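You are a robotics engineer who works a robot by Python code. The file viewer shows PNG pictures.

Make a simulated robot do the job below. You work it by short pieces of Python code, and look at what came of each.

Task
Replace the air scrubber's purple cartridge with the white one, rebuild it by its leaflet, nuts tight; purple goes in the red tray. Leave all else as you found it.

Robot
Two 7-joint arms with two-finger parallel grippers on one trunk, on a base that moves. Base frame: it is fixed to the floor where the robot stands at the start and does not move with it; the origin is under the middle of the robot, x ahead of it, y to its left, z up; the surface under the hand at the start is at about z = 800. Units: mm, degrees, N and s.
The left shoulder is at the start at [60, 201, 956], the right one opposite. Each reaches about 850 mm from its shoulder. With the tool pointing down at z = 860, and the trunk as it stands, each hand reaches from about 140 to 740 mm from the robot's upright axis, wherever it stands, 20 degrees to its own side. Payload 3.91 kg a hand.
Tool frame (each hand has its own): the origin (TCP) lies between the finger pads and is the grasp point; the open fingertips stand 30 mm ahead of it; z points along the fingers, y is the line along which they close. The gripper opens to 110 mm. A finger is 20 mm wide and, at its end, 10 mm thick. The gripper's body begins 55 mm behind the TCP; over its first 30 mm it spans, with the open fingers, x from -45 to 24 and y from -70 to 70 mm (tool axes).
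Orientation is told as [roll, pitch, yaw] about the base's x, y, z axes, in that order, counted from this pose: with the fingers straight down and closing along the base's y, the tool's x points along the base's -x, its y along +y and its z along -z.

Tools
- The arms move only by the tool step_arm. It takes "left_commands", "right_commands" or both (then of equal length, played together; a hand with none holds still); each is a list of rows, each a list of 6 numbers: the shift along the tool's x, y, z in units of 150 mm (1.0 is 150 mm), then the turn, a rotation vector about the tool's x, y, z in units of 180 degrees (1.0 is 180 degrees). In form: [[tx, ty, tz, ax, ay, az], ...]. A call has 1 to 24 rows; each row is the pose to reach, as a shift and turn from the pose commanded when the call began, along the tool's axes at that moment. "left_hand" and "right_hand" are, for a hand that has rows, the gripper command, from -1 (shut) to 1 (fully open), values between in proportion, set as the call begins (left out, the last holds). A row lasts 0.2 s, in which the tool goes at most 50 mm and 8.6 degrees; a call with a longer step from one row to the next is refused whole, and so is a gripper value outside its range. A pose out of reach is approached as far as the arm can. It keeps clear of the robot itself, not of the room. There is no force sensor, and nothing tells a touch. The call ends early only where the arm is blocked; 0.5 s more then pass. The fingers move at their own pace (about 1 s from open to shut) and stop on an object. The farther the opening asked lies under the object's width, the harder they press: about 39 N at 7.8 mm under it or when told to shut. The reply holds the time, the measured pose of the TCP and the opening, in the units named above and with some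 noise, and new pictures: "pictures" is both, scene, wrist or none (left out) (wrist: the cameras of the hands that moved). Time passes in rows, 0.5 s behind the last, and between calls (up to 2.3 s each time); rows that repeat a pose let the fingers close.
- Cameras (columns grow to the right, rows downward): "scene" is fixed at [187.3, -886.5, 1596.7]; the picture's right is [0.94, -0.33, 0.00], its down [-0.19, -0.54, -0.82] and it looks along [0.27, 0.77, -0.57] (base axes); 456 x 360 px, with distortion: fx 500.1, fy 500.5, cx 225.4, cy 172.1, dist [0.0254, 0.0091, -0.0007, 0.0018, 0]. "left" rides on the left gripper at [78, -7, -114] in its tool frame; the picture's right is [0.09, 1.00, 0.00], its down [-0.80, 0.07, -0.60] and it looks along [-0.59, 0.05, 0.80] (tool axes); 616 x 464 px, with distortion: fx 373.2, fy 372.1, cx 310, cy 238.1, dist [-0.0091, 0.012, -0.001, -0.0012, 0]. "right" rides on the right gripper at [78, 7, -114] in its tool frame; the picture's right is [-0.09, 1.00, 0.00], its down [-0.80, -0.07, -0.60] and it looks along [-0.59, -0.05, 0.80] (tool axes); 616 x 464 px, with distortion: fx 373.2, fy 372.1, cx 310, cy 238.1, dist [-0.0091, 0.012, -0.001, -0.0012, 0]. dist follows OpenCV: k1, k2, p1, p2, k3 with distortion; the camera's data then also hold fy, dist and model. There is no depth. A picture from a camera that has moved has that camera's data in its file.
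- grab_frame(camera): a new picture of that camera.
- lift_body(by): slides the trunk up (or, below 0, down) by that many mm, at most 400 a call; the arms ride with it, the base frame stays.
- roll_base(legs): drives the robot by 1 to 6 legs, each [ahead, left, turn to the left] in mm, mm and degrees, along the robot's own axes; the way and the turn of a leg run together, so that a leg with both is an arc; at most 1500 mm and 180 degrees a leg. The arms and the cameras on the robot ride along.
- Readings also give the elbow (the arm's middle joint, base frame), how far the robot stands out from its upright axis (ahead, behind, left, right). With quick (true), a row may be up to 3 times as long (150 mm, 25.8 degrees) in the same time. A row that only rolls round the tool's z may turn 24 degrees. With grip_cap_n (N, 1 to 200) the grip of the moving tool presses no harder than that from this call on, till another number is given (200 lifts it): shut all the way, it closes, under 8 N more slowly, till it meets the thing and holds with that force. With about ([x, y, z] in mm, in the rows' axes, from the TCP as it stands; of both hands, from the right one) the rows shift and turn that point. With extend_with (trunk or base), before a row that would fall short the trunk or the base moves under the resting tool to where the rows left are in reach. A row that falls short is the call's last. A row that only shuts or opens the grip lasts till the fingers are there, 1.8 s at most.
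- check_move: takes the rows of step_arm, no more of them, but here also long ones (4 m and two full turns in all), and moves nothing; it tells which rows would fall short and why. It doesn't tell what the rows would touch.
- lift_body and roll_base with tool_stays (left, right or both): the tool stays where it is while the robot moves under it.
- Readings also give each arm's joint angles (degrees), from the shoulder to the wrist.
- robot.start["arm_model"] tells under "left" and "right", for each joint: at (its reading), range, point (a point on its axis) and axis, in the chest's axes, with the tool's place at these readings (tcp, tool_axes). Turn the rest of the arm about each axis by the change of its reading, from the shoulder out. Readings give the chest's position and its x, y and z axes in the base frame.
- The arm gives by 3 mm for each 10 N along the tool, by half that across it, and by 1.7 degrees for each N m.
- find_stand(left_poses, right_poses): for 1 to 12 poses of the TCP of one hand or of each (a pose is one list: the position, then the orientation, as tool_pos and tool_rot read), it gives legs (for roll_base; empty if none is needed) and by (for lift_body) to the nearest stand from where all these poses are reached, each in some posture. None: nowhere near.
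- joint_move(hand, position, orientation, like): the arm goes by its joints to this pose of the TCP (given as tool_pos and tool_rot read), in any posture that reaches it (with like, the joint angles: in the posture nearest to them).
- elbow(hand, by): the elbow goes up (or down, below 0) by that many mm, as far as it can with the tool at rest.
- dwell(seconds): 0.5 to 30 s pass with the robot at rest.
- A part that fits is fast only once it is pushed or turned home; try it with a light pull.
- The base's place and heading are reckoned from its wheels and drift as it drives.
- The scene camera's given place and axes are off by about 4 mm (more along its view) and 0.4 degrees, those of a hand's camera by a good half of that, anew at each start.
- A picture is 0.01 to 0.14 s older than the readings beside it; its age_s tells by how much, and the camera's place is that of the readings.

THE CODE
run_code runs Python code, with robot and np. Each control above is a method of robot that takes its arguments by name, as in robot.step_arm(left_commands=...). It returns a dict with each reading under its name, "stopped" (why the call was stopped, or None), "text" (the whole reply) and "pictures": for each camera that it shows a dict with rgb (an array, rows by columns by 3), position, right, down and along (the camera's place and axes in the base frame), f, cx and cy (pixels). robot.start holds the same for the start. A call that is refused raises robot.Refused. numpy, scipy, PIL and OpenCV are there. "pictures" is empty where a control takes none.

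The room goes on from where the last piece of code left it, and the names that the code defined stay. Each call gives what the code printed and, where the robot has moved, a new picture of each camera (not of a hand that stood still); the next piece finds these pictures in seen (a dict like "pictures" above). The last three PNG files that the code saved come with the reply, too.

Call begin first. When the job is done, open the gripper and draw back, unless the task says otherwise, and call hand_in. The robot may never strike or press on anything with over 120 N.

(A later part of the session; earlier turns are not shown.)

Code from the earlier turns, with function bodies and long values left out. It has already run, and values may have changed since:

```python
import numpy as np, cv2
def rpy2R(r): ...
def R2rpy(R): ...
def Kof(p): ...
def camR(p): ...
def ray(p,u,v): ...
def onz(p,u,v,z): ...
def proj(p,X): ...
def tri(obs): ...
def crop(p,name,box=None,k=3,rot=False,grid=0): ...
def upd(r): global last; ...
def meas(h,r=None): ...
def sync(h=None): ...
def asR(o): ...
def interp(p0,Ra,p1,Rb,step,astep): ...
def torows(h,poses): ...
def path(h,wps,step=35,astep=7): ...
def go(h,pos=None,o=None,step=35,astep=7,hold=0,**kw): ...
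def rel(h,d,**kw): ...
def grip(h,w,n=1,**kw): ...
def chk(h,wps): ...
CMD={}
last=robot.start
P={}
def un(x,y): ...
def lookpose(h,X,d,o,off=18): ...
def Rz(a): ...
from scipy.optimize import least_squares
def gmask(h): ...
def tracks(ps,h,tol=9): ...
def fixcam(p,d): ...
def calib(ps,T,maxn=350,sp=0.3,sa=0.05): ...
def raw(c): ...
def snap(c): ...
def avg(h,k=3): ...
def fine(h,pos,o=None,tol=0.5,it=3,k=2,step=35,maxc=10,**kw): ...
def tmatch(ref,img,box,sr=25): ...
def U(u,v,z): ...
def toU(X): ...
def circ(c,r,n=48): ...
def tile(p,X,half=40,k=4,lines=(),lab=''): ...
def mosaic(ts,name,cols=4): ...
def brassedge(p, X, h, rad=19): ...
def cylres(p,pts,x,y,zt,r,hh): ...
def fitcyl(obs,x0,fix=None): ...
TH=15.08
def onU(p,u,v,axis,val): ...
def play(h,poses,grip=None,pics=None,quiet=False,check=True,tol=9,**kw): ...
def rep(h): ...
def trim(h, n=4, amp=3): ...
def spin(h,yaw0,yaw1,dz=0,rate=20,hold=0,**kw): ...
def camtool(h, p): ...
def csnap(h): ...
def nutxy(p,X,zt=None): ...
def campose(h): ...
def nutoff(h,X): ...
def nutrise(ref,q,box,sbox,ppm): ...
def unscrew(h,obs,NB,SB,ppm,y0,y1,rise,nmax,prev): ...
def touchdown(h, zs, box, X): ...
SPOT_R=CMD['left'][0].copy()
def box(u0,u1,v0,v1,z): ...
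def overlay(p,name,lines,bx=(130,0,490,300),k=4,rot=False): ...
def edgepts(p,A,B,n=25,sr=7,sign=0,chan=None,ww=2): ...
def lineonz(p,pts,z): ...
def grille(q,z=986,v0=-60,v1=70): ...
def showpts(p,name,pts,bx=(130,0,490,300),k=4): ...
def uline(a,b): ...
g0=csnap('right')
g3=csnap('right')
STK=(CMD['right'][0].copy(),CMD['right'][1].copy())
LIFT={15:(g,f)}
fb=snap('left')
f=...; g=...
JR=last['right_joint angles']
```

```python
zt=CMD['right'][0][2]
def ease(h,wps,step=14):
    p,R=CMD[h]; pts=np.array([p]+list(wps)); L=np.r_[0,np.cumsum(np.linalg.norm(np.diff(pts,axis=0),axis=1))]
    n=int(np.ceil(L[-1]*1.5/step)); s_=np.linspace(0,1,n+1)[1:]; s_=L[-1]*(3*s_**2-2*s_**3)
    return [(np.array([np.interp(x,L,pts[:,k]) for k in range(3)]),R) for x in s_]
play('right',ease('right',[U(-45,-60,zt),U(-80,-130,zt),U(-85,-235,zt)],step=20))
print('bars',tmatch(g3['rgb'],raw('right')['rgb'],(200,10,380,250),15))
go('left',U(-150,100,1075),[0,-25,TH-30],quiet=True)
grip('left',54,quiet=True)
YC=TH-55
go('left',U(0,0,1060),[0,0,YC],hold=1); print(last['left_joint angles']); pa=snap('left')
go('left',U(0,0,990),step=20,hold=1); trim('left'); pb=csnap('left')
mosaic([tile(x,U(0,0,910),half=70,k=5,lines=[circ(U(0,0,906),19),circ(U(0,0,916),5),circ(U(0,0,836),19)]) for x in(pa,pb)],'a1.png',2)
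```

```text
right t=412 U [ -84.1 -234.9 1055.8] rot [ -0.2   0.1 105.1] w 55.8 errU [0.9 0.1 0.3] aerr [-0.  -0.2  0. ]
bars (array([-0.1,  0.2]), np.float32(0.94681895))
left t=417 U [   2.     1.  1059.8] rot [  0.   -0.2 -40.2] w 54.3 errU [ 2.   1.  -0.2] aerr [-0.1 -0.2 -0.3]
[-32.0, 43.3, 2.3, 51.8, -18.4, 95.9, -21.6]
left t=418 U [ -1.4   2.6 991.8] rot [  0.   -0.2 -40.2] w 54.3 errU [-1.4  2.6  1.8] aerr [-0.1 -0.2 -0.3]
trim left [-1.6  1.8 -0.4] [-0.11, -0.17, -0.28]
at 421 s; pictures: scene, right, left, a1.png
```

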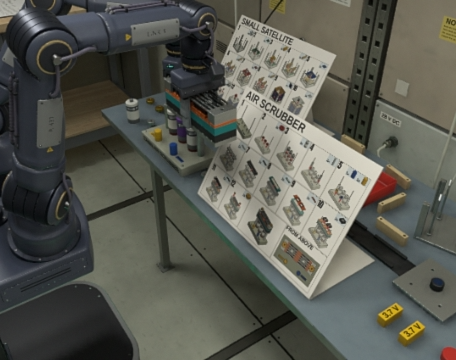

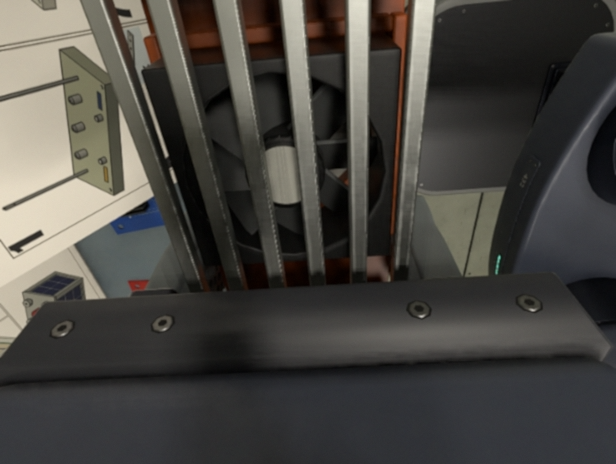

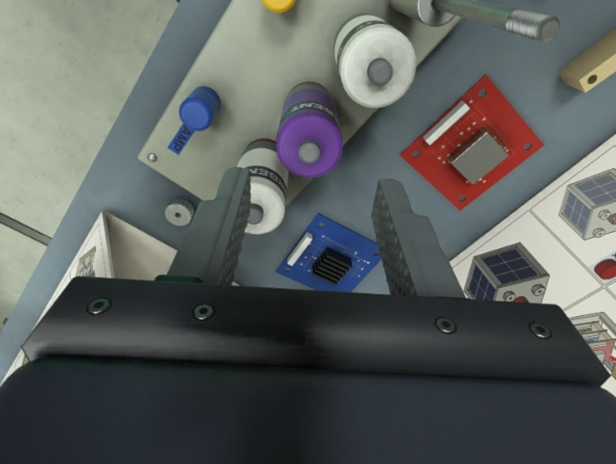

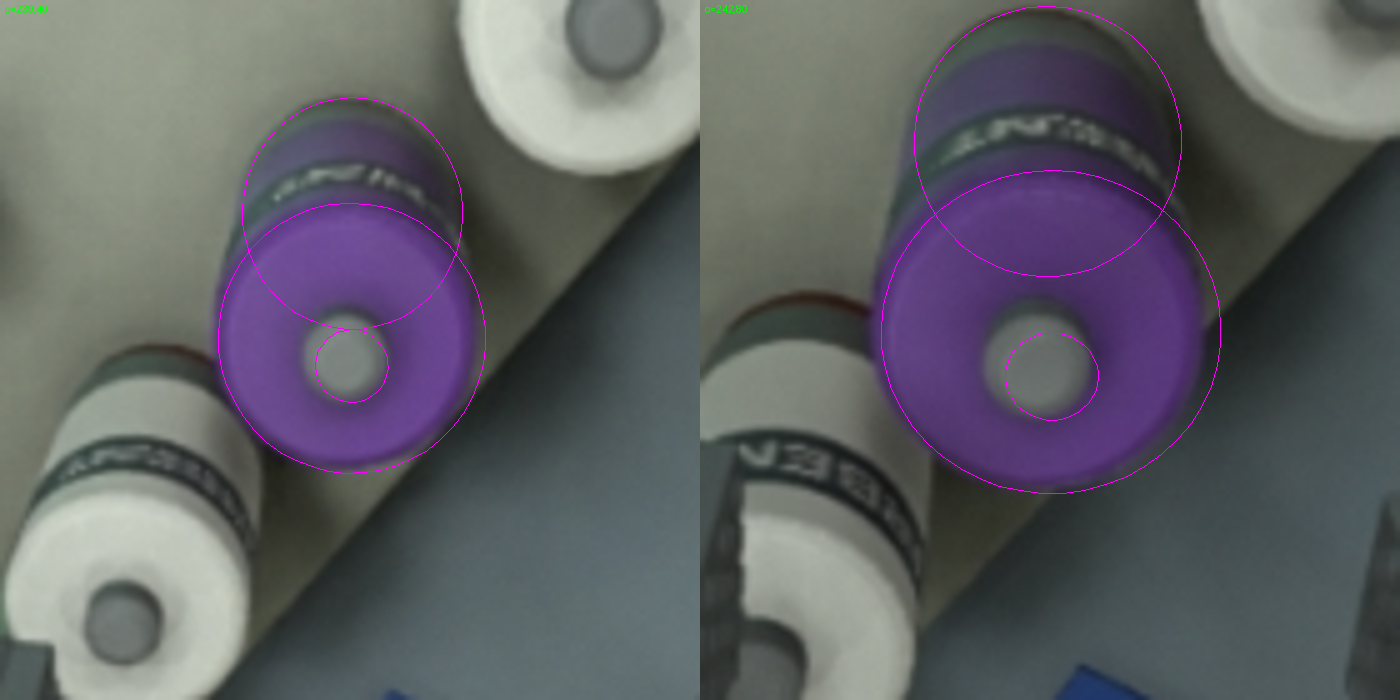

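```python
d=onz(pb,309.1,153.1,915.5)-CMD['left'][0]; d[2]=0; print(d)
go('left',CMD['left'][0]+d+[0,0,-55],step=15,hold=1); pc=csnap('left')
go('left',np.r_[CMD['left'][0][:2],897],step=10,hold=2); pd=csnap('left')
ax=lambda z:np.r_[CMD['left'][0][:2],z]
mosaic([tile(x,ax(900),half=90,k=5,lines=[circ(ax(906),19),circ(ax(916),5),circ(ax(836),19)]) for x in(pc,pd)],'a1.png',2)
```

```text
[-1.5 -0.7  0. ]
left t=422 U [ -0.7   0.9 934.7] rot [  0.1   0.3 -40. ] w 54.3 errU [ 1.   1.2 -0.3] aerr [ 0.3  0.2 -0.1]
left t=424 U [  0.1  -0.7 897.8] rot [  0.1   0.2 -39.7] w 54.3 errU [ 1.8 -0.4  0.8] aerr [0.2 0.1 0.2]
at 424 s; pictures: scene, left, a1.png
```

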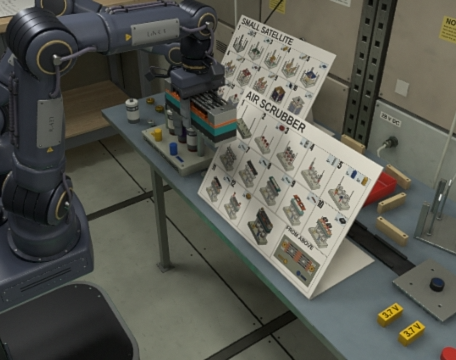

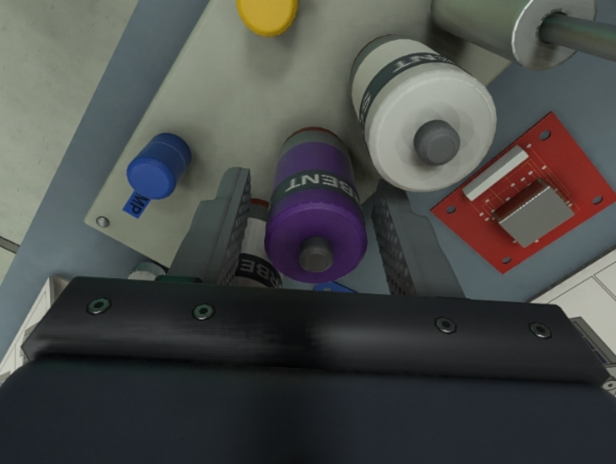

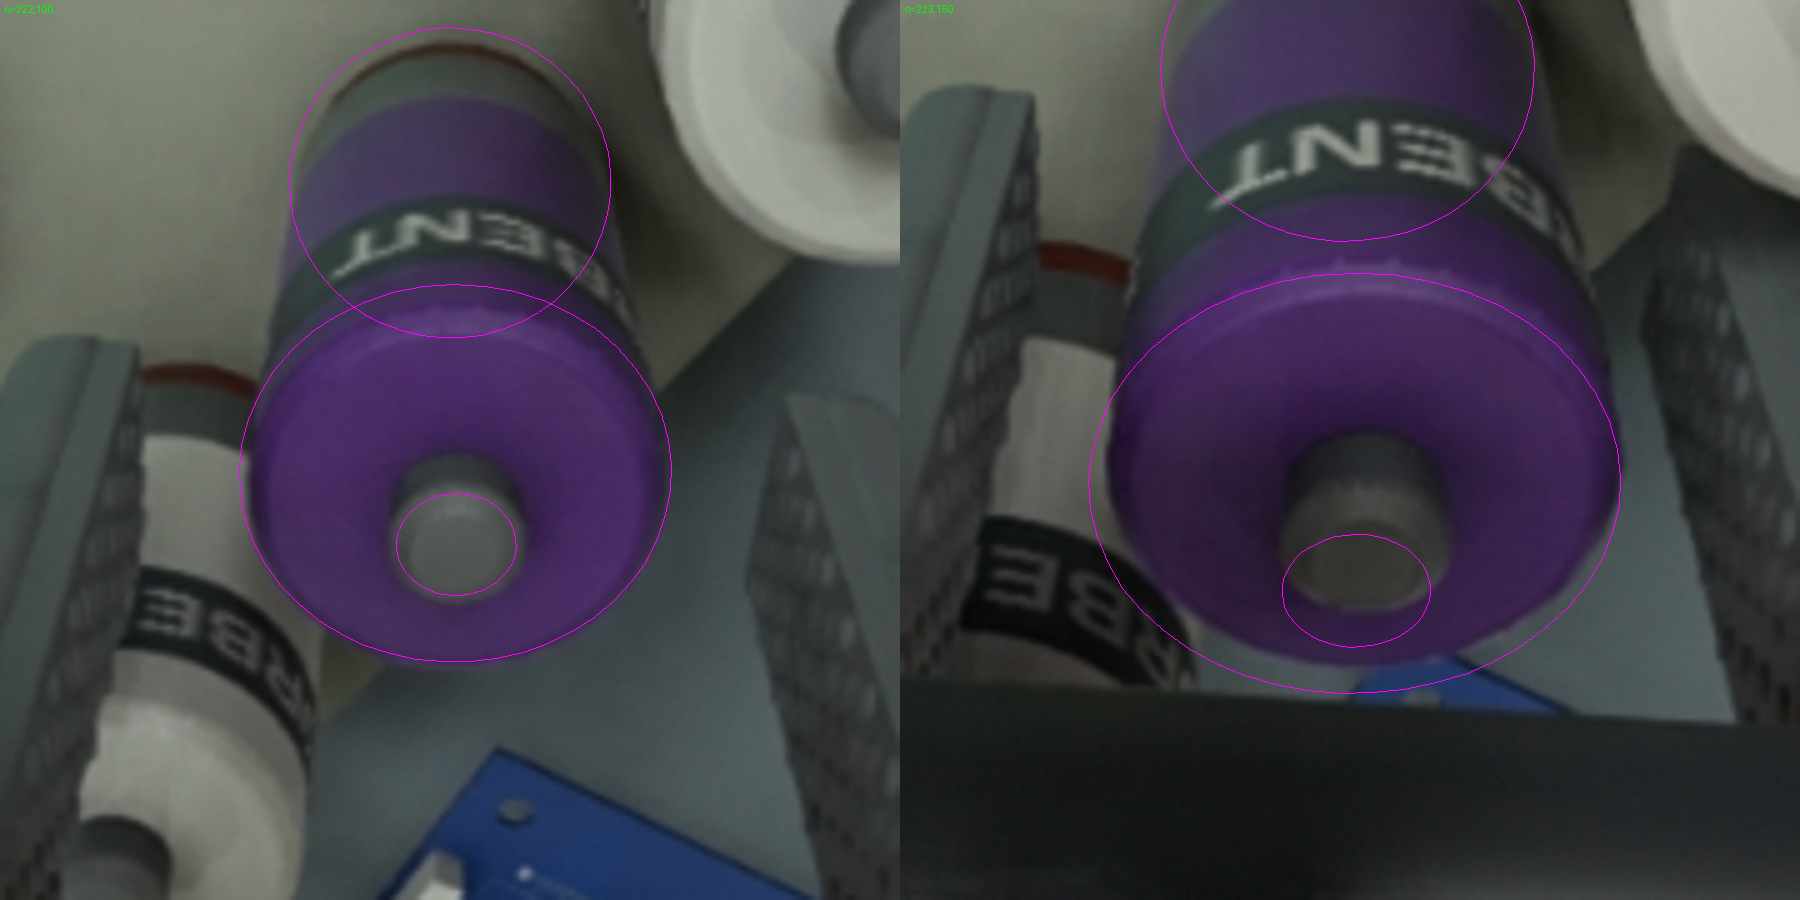

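```python
rel('left',CMD['left'][1][:,0]*1.3,hold=1,quiet=True)
p0=csnap('left'); grip('left',0,n=2,grip_cap_n=30); p1=csnap('left')
CB=(280,140,350,280); BG=(95,120,200,230)
print('cart',tmatch(p0['rgb'],p1['rgb'],CB,10),'bg',tmatch(p0['rgb'],p1['rgb'],BG,10))
CP=(CMD['left'][0].copy(),CMD['left'][1].copy()); CL={0:p1}
rel('left',[0,0,6],step=2,hold=2); CL[6]=csnap('left')
print('cart',tmatch(p1['rgb'],CL[6]['rgb'],CB,15),'bg',tmatch(p1['rgb'],CL[6]['rgb'],BG,15))
```

```text
left t=426 U [ -0.9   0.  897.6] rot [  0.    0.2 -39.9] w 37.0 errU [ 1.5 -0.7  0.6] aerr [0.1 0.2 0. ]
cart (array([-2.4,  1.5]), np.float32(0.95164406)) bg (array([-1. , -0.2]), np.float32(0.98857903))
left t=427 U [  0.1  -0.2 902.6] rot [ -0.1   0.4 -39.9] w 37.0 errU [ 2.6 -1.  -0.4] aerr [0.2 0.4 0. ]
cart (array([-0., -0.]), np.float32(0.98810095)) bg (array([ 2.9, -4.1]), np.float32(0.98972946))
at 427 s; pictures: scene, left
```

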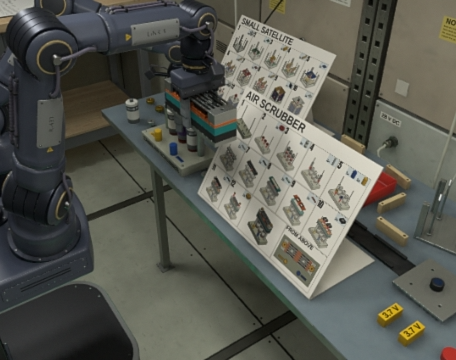

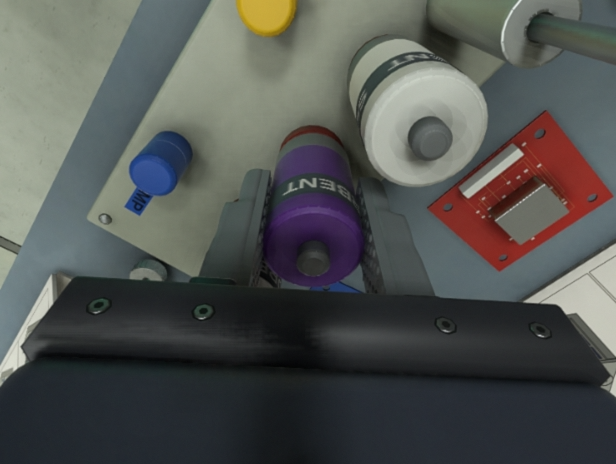

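```python
for hgt in (12,20,30,50):
    go('left',CP[0]+[0,0,hgt],step=3 if hgt<40 else 8,hold=2); CL[hgt]=csnap('left')
    print('cart',tmatch(p1['rgb'],CL[hgt]['rgb'],CB,15))
go('left',CP[0]+[0,0,110],step=15,hold=2); CL[110]=csnap('left')
mosaic([np.array(crop(CL[k],'t.jpg',(240,50,390,200),4)) for k in(12,20,30,50,110)],'a1.png',3)
```

```text
left t=428 U [ -0.6   0.7 908.6] rot [  0.    0.3 -39.9] w 37.0 errU [ 1.8 -0.1 -0.4] aerr [0.2 0.2 0. ]
cart (array([ 0., -0.]), np.float32(0.9749167))
left t=429 U [ -0.6  -1.2 917.7] rot [  0.    0.3 -39.9] w 37.0 errU [ 1.8 -1.9  0.7] aerr [0.2 0.2 0. ]
cart (array([ 0., -0.]), np.float32(0.9722346))
left t=430 U [ -1.2  -0.5 925.3] rot [  0.    0.3 -39.9] w 37.0 errU [ 1.2 -1.3 -1.7] aerr [0.2 0.2 0. ]
cart (array([ 0., -0.]), np.float32(0.9649946))
left t=432 U [ -0.6   0.9 947.9] rot [  0.    0.3 -39.9] w 37.0 errU [1.8 0.1 0.9] aerr [0.2 0.2 0. ]
cart (array([-0., -0.]), np.float32(0.9492008))
left t=433 U [  -1.4   -0.5 1006.8] rot [ -0.1   0.4 -39.9] w 37.0 errU [ 1.1 -1.2 -0.2] aerr [0.2 0.4 0. ]
at 433 s; pictures: scene, left, a1.png
```

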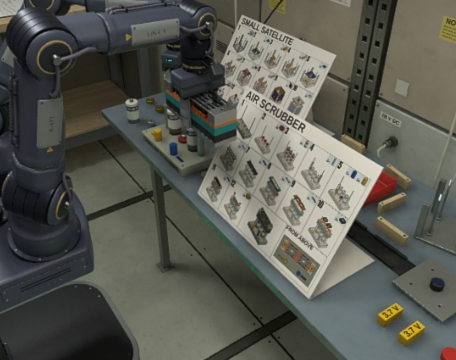

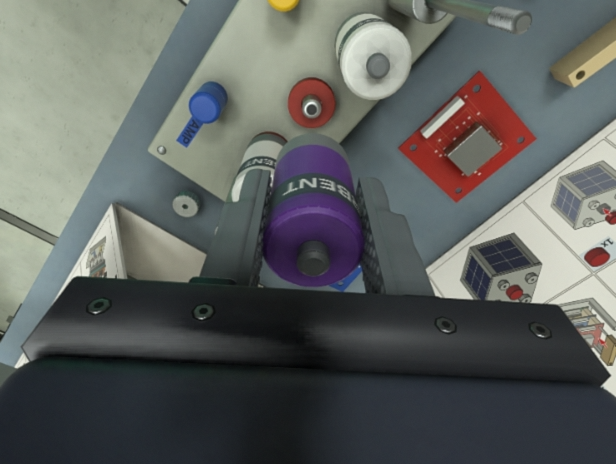

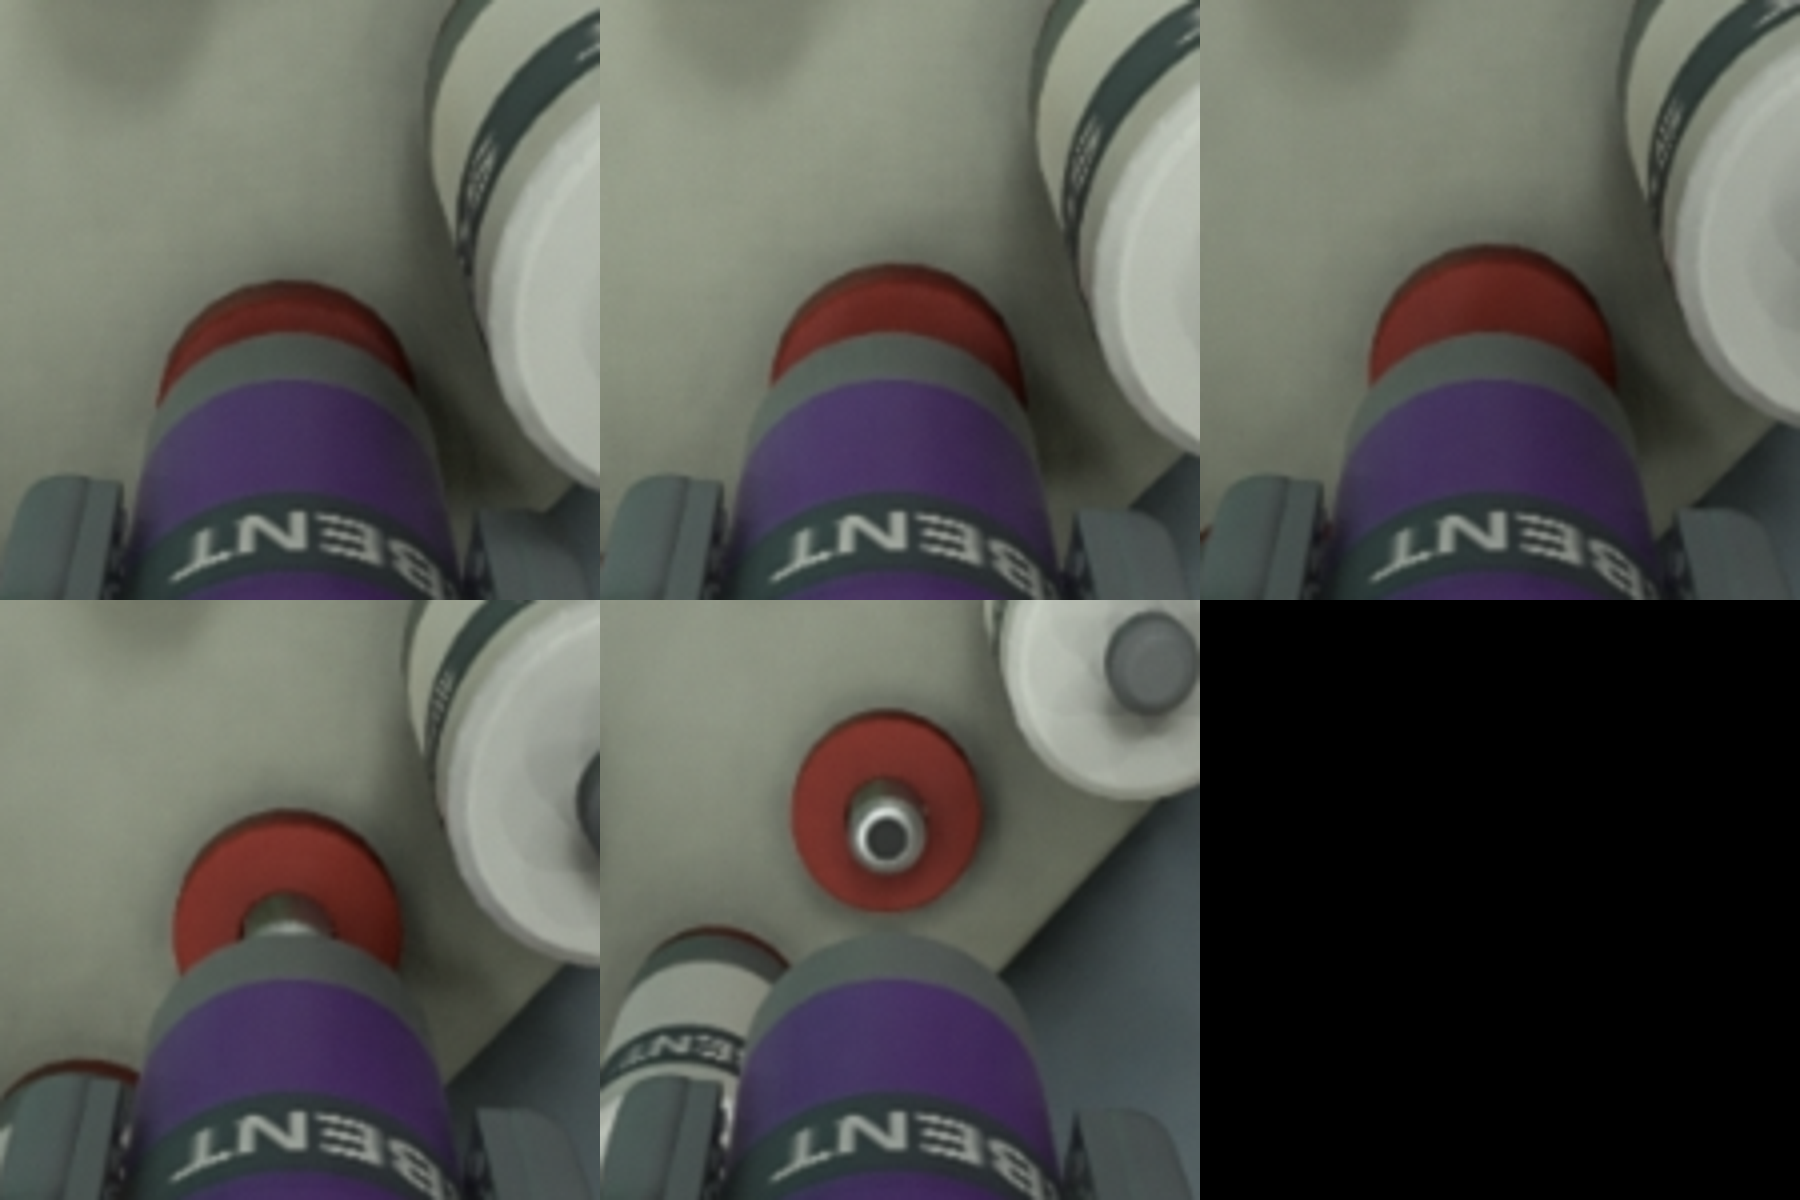

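```python
go('left',CP[0]+[0,0,190],step=30,quiet=True)
go('left',U(-45,315,1075),quiet=True)
go('left',U(-45,315,910),quiet=True)
go('left',U(-45,315,872),step=12,hold=2)
```

```text
left t=439 U [-45.2 314.1 873.3] rot [  0.    0.4 -39.8] w 37.0 errU [-0.2 -0.9  1.3] aerr [0.3 0.3 0.1]
at 439 s; pictures: scene, left
```

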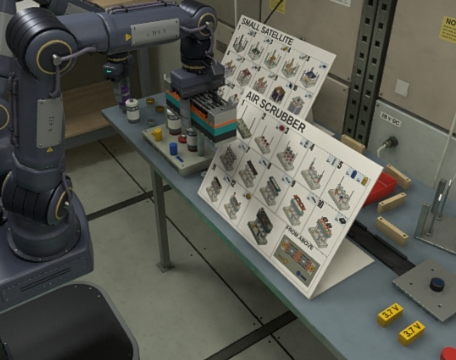

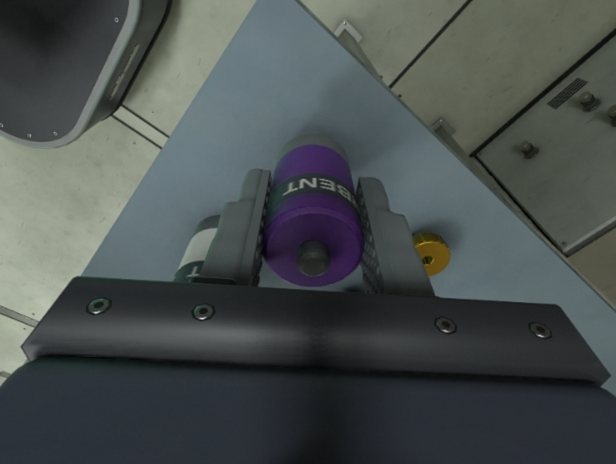

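```python
Xn=np.r_[SPOT_R[:2],815.5]; print(proj(csnap('left'),Xn))
o=touchdown('left',[866,863.5,862,860.5,859,857.5],(434,228,458,282),Xn)
```

```text
[[421.8 263.2]]
cmd 866.0 seen 867.3 read 868.2 0.99
cmd 863.5 seen 865.4 read 864.0 0.99
at 441 s; pictures: scene, left
```

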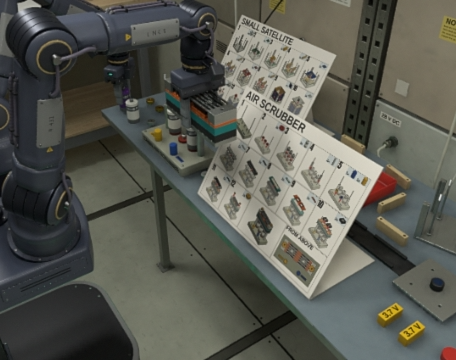

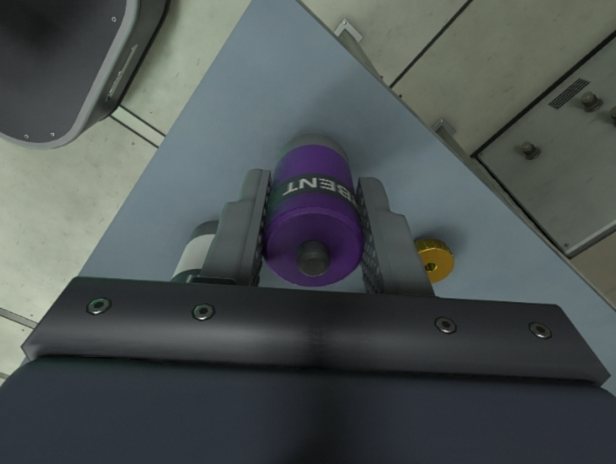

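```python
o=touchdown('left',[862,860.5,859,857.5],(434,234,460,288),Xn)
```

```text
cmd 862.0 seen 861.6 read 864.9 0.99
cmd 860.5 seen 860.5 read 862.9 0.99
cmd 859.0 seen 857.7 read 861.4 0.98
cmd 857.5 seen 856.8 read 858.9 0.98
at 443 s; pictures: scene, left
```

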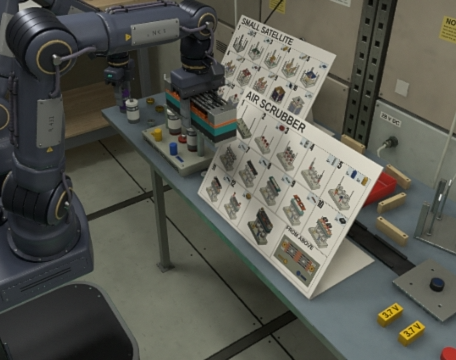

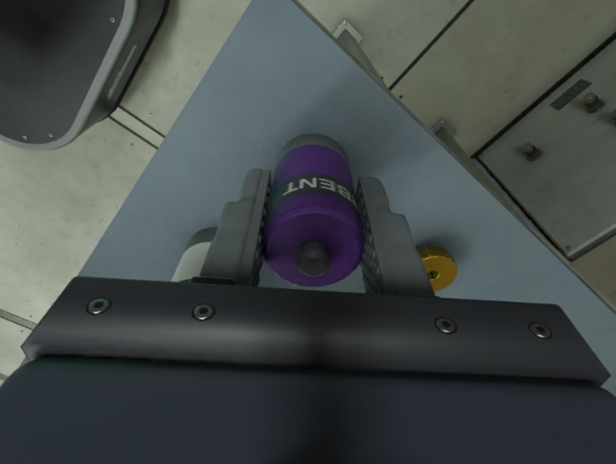

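```python
o=touchdown('left',[856,854.5,853],(436,240,462,292),Xn)
print('cart',tmatch(p1['rgb'],raw('left')['rgb'],CB,15))
```

```text
cmd 856.0 seen 857.4 read 858.8 0.99
cmd 854.5 seen 857.4 read 858.8 0.99
cart (array([-0.1,  0. ]), np.float32(0.87422085))
at 444 s; pictures: scene
```

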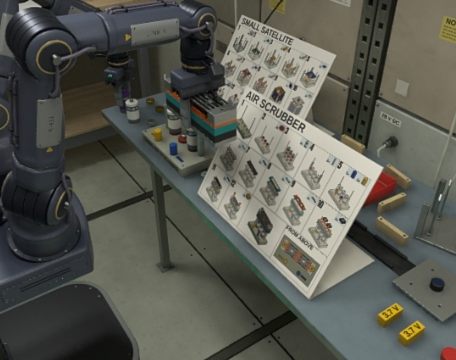

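```python
rel('left',[0,0,857.5-CMD['left'][0][2]],hold=1,quiet=True); SPOT_P=CMD['left'][0].copy()
grip('left',54,n=2); a=csnap('left'); print('cart',tmatch(p1['rgb'],a['rgb'],CB,15))
rel('left',[0,0,70],step=15,hold=1,quiet=True); ap=csnap('left')
go('left',U(-50,235,927.5),step=20,hold=2); aw=csnap('left')
ax=lambda z:np.r_[CMD['left'][0][:2],z]
mosaic([tile(x,X_,half=70,k=5,lines=[circ(X_-[0,0,10],19),circ(X_,5)]) for x,X_ in((ap,np.r_[SPOT_P[:2],877]),(aw,ax(877)))],'a1.png',2)
print('bars',tmatch(g3['rgb'],raw('right')['rgb'],(200,10,380,250),15))
```

```text
left t=445 U [-43.8 314.6 858.5] rot [  0.3   0.5 -39.9] w 53.9 errU [ 1.2 -0.4  1. ] aerr [0.6 0.2 0. ]
cart (array([-0.4,  0. ]), np.float32(0.8454172))
left t=448 U [-47.9 234.6 929.7] rot [  0.3   0.5 -39.9] w 53.9 errU [ 2.1 -0.4  2.2] aerr [0.6 0.2 0. ]
bars (array([-0.2,  0.2]), np.float32(0.9484827))
at 448 s; pictures: scene, left, a1.png
```

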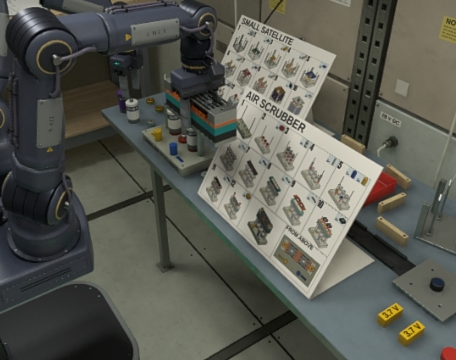

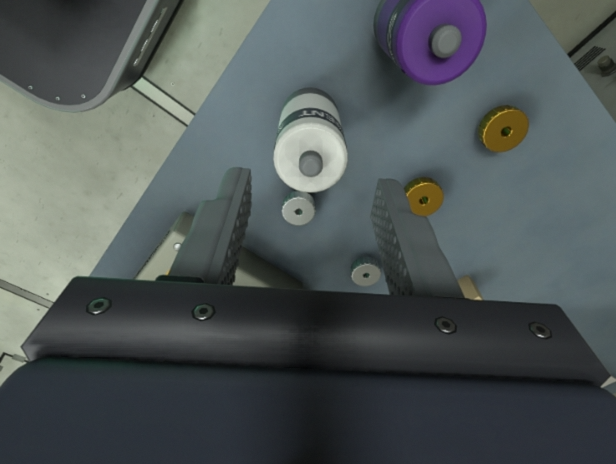

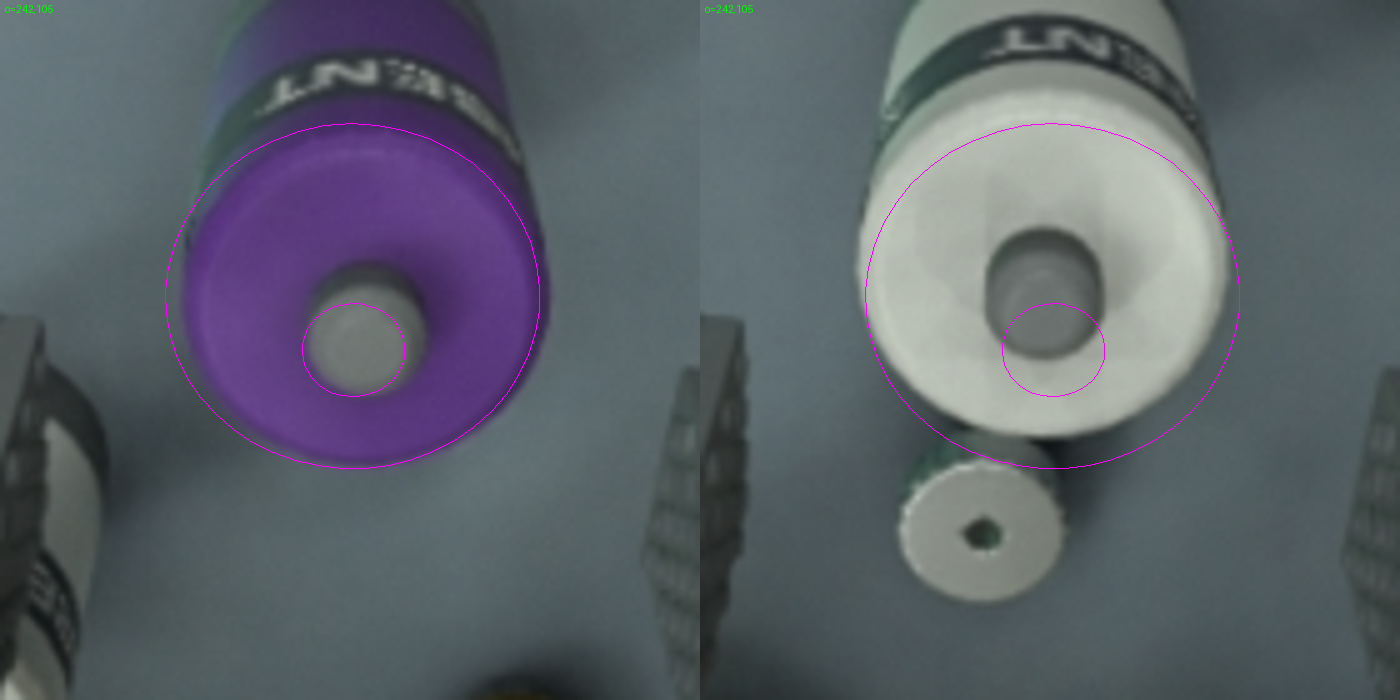

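```python
d=onz(aw,310.3,165.5,876.5)-CMD['left'][0]; d[2]=0; print(d)
go('left',CMD['left'][0]+d+[0,0,-35],step=15,quiet=True)
go('left',np.r_[CMD['left'][0][:2],857.5],step=10,hold=2); w0=csnap('left')
mosaic([np.array(crop(x,'t.jpg',(240,120,390,300),5,grid=10)) for x in(p1,w0)],'a1.png',2)
```

```text
[-4.3  1.9  0. ]
left t=451 U [-50.9 237.2 858. ] rot [  0.3   0.1 -39.9] w 53.9 errU [ 2.7 -0.7  0.5] aerr [ 0.3 -0.1  0. ]
at 451 s; pictures: scene, left, a1.png
```

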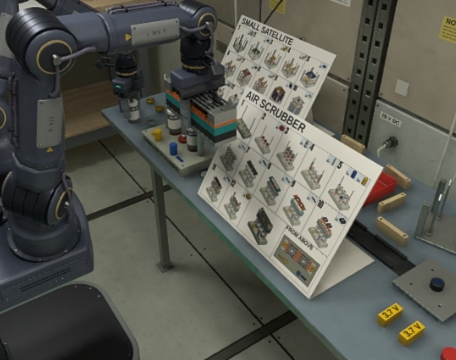

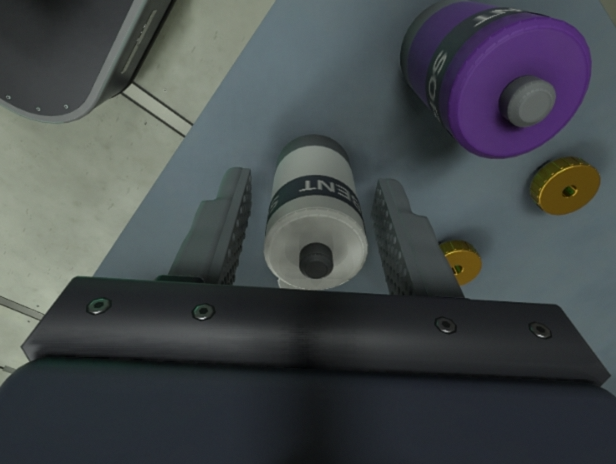

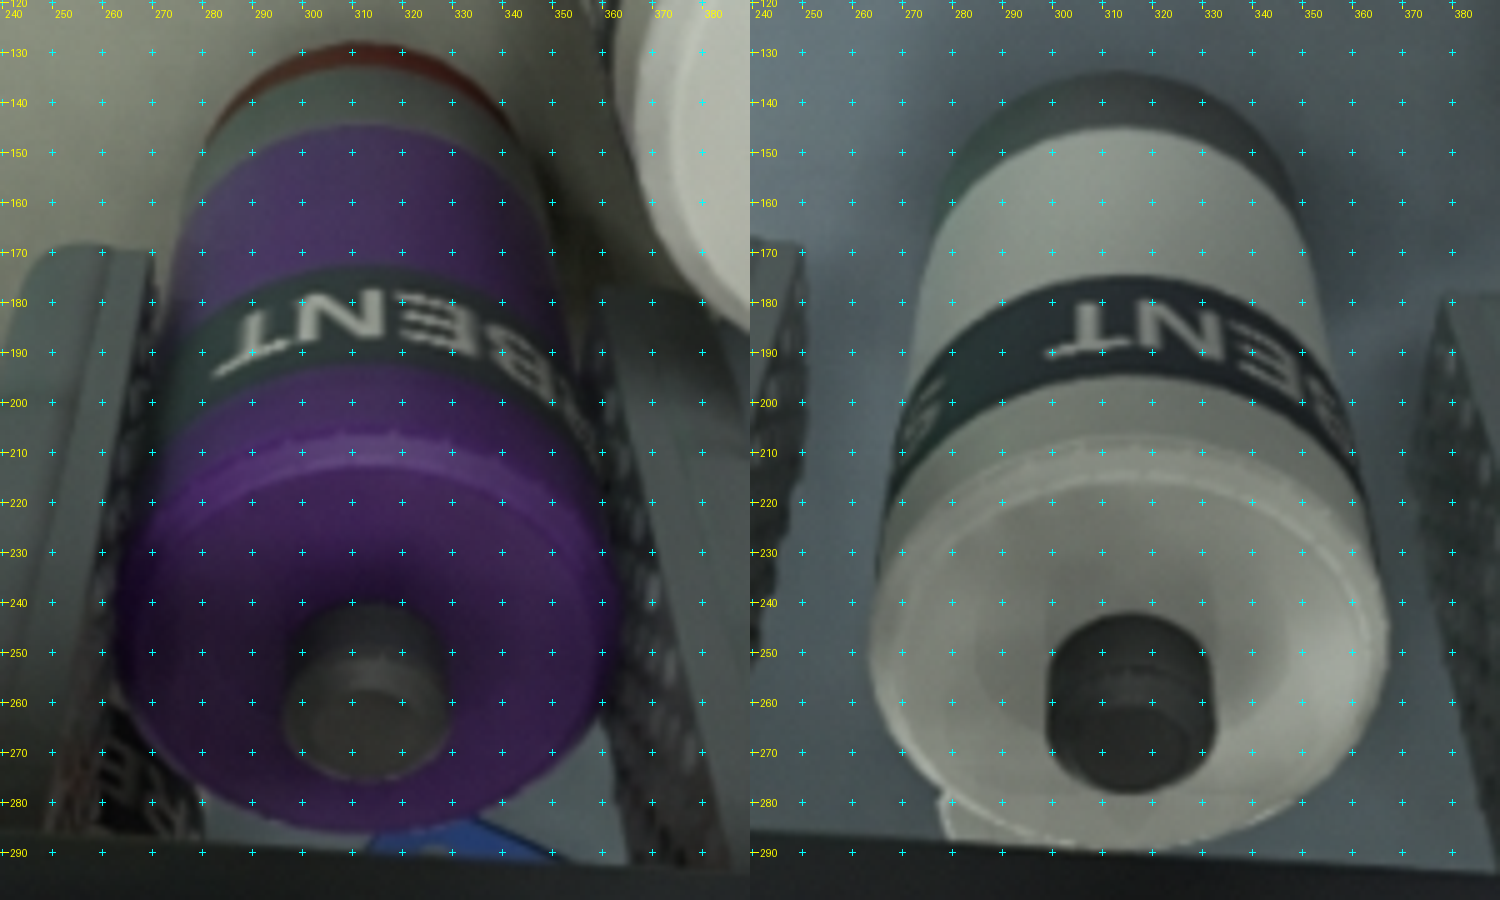

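```python
grip('left',0,n=2,grip_cap_n=30)
rel('left',[0,0,30],step=8,quiet=True)
go('left',U(-50,235,1080),quiet=True)
go('left',CP[0]+[0,0,190],CP[1],quiet=True)
go('left',CP[0]+[0,0,110],step=25,hold=1,quiet=True); w110=csnap('left')
go('left',CP[0]+[0,0,50],step=15,hold=2); w50=csnap('left')
def cmpbg(ref,q,boxes,sr=15):
    return [(np.round(s_,1).tolist(),round(float(c),2)) for s_,c in (tmatch(ref['rgb'],q['rgb'],b,sr) for b in boxes)]
print('110',cmpbg(CL[110],w110,[(285,75,340,130),(150,75,235,160),(410,80,530,190),(335,15,415,100)]))
print('50',cmpbg(CL[50],w50,[(280,98,345,130),(120,95,225,200),(420,100,540,210),(345,25,445,130)]))
mosaic([np.array(crop(x,'t.jpg',(240,80,390,300),5,grid=10)) for x in(CL[50],w50)],'a1.png',2)
```

```text
left t=452 U [-50.7 237.5 858.3] rot [ -0.1   0.2 -40. ] w 37.0 errU [ 3.  -0.5  0.8] aerr [ 0.1  0.2 -0.1]
left t=459 U [ -2.4   0.2 946.4] rot [ -0.1   0.2 -40. ] w 37.0 errU [ 0.  -0.5 -0.6] aerr [ 0.1  0.2 -0.1]
110 [([0.2, 1.0], 0.99), ([-0.4, 0.7], 0.99), ([0.9, 0.8], 0.99), ([0.7, 1.3], 0.99)]
50 [([1.4, -1.2], 0.99), ([0.4, -0.7], 0.99), ([2.6, -1.0], 0.99), ([2.8, -1.8], 0.99)]
at 459 s; pictures: scene, left, a1.png
```

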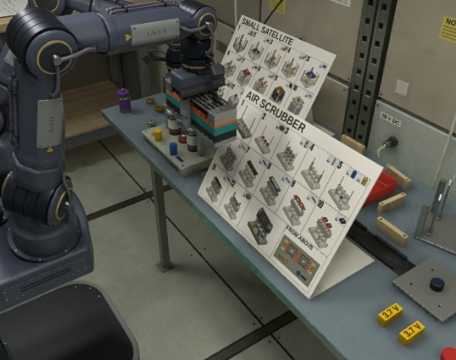

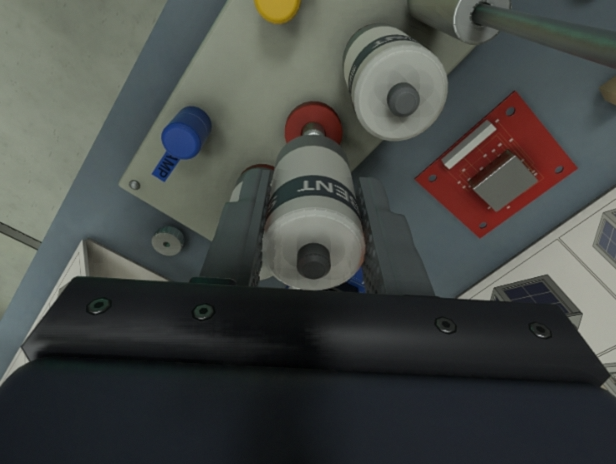

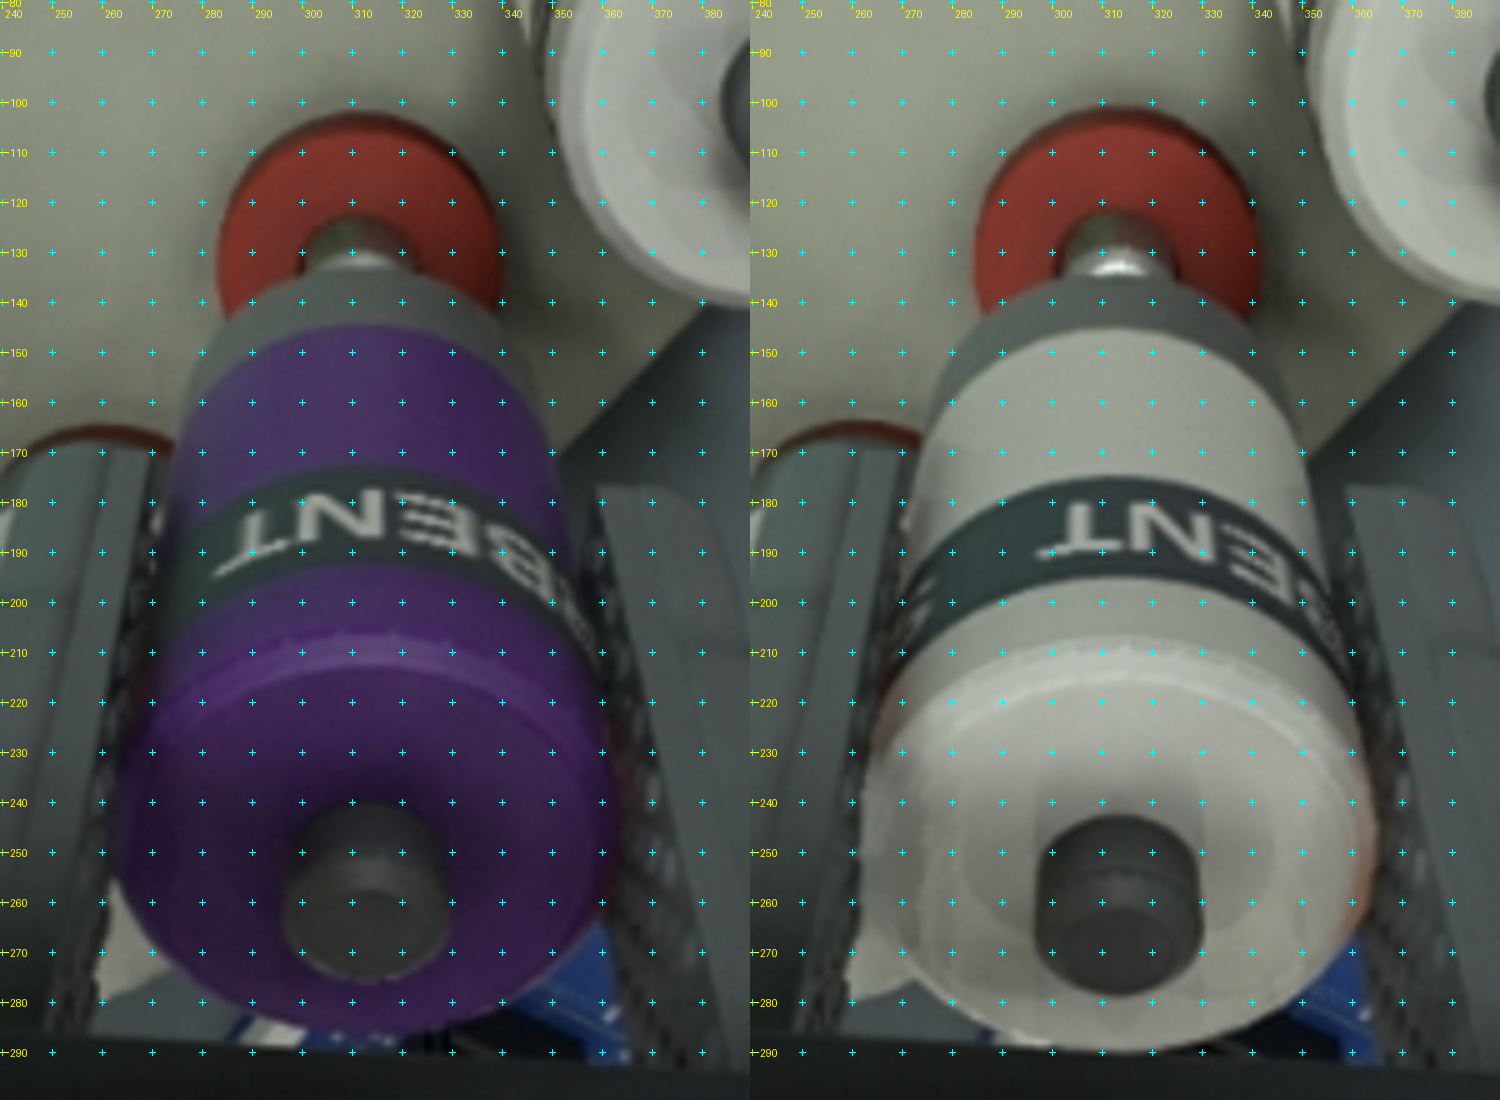

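```python
def vdelta(ref,q,feats,sr=15,rot=False,verbose=True):
    # feats: (box,z). returns how far the camera of q stands from that of ref (base axes), judged by still surroundings
    Xs=[];UV=[]
    for b,z in feats:
        sh,c=tmatch(ref['rgb'],q['rgb'],b,sr)
        if c<0.8: print('weak',b,c); continue
        uv=np.array([(b[0]+b[2]-1)/2,(b[1]+b[3]-1)/2]); Xs.append(onz(ref,*uv,z) if np.isscalar(z) else z); UV.append(proj(ref,Xs[-1])[0]+sh)
    Xs=np.array(Xs);UV=np.array(UV)
    f=lambda d:(proj(ref,Xs-d)-UV).ravel()
    r=least_squares(f,np.zeros(3))
    if verbose: print('  delta U',np.round(toU(U(0,0,0)+r.x),2).tolist(),'res',np.round(np.abs(r.fun).max(),2))
    return r.x
def featsC(ref):
    F=[]
    for X_,hw in[(U(-65,-43,868),24),(U(0,54,912),30),(U(0,91,908),22)]:
        c=proj(ref,X_)[0].astype(int); F.append(((c[0]-hw,max(c[1]-hw,0),c[0]+hw,c[1]+hw),X_))
    Xb=onz(CL[50],500,180,806); c=proj(ref,Xb)[0].astype(int); F.append(((c[0]-35,c[1]-35,c[0]+35,c[1]+35),Xb))
    Xb=onz(CL[50],134,186,834); c=proj(ref,Xb)[0].astype(int); F.append(((c[0]-20,c[1]-20,c[0]+20,c[1]+20),Xb))
    Xb=U(0,0,840)+CP[1][:,0]*17; c=proj(ref,Xb)[0].astype(int); F.append(((c[0]-30,c[1]-10,c[0]+30,c[1]+6),Xb))
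    return F
want=CP[1][:,0]*0.5
d=vdelta(CL[50],w50,featsC(CL[50])); corr=(want-d)*[1,1,0]
go('left',CP[0]+corr+[0,0,31],step=6,hold=2)
for i in range(3):
    q=csnap('left'); d=vdelta(CL[30],q,featsC(CL[30])); e=(want-d)*[1,1,0]
    if np.linalg.norm(e)<0.6: break
    rel('left',e*0.8,hold=2,quiet=True)
wref=q; WB=(280,140,350,280)
for hgt in (21,13):
    rel('left',[0,0,CP[0][2]+hgt-CMD['left'][0][2]],step=2.5,hold=2); q=csnap('left')
    d=vdelta(CL[hgt-1],q,featsC(CL[hgt-1])); sl=tmatch(wref['rgb'],q['rgb'],WB,15); print('slip',sl)
    if d[2]>2.6 or np.abs(sl[0]).max()>1.5: break
```

```text
delta U [-0.34, -0.98, -0.83] res 1.5
left t=461 U [  0.2   1.5 927.1] rot [ -0.1   0.1 -40. ] w 37.0 errU [ 2.6 -0.6 -0.9] aerr [-0.   0.1 -0.1]
  delta U [0.11, 2.39, 1.84] res 0.78
  delta U [-0.61, 0.58, 1.8] res 0.6
left t=463 U [ -1.2  -0.2 919.4] rot [ -0.1   0.2 -40. ] w 37.0 errU [ 1.5 -0.8  1.4] aerr [ 0.1  0.2 -0.1]
  delta U [0.61, 0.36, 2.18] res 0.59
slip (array([-0.1,  0. ]), np.float32(0.99799347))
left t=464 U [ -2.7   0.1 910.9] rot [ -0.1   0.2 -40. ] w 37.0 errU [ 0.  -0.5  0.9] aerr [ 0.1  0.2 -0.1]
  delta U [-2.14, 0.52, 1.35] res 0.79
slip (array([-0.1,  0. ]), np.float32(0.9968579))
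at 464 s; pictures: scene, left
```

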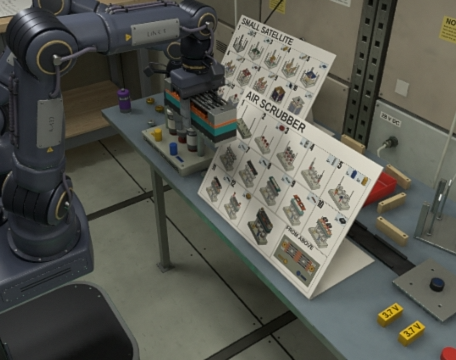

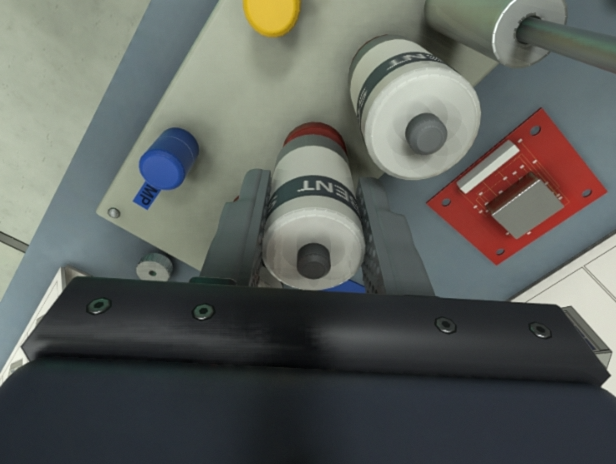

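```python
rel('left',U(1.4,0,0)-U(0,0,0),hold=1,quiet=True)
for hgt,rf in ((6,6),(1.5,0),(-0.5,0),(-2.5,0),(-4,0)):
    rel('left',[0,0,CP[0][2]+hgt-CMD['left'][0][2]],step=2,hold=2,quiet=True); q=csnap('left')
    d=vdelta(CL[rf],q,featsC(CL[rf]),verbose=False); sl=tmatch(wref['rgb'],q['rgb'],WB,15); print(hgt,'seen',round(rf+d[2],2),toU(U(0,0,0)+d)[:2],'slip',sl)
    if rf+d[2]-hgt>3 or np.abs(sl[0]).max()>1.5: break
mosaic([np.array(crop(x,'t.jpg',(240,100,390,300),5,grid=10)) for x in(p1,q)],'a1.png',2)
```

```text
6 seen 7.21 [-0.4  0.5] slip (array([-0.1,  0. ]), np.float32(0.99281216))
1.5 seen 1.39 [-0.3  0.2] slip (array([-0.1,  0. ]), np.float32(0.9896182))
-0.5 seen -0.27 [0.1 0.2] slip (array([-0.1,  0. ]), np.float32(0.9884849))
-2.5 seen -1.69 [0.3 0.2] slip (array([-0.1,  0. ]), np.float32(0.9856267))
-4 seen -1.8 [0.2 0.3] slip (array([-0.1,  0. ]), np.float32(0.9862605))
at 469 s; pictures: scene, left, a1.png
```

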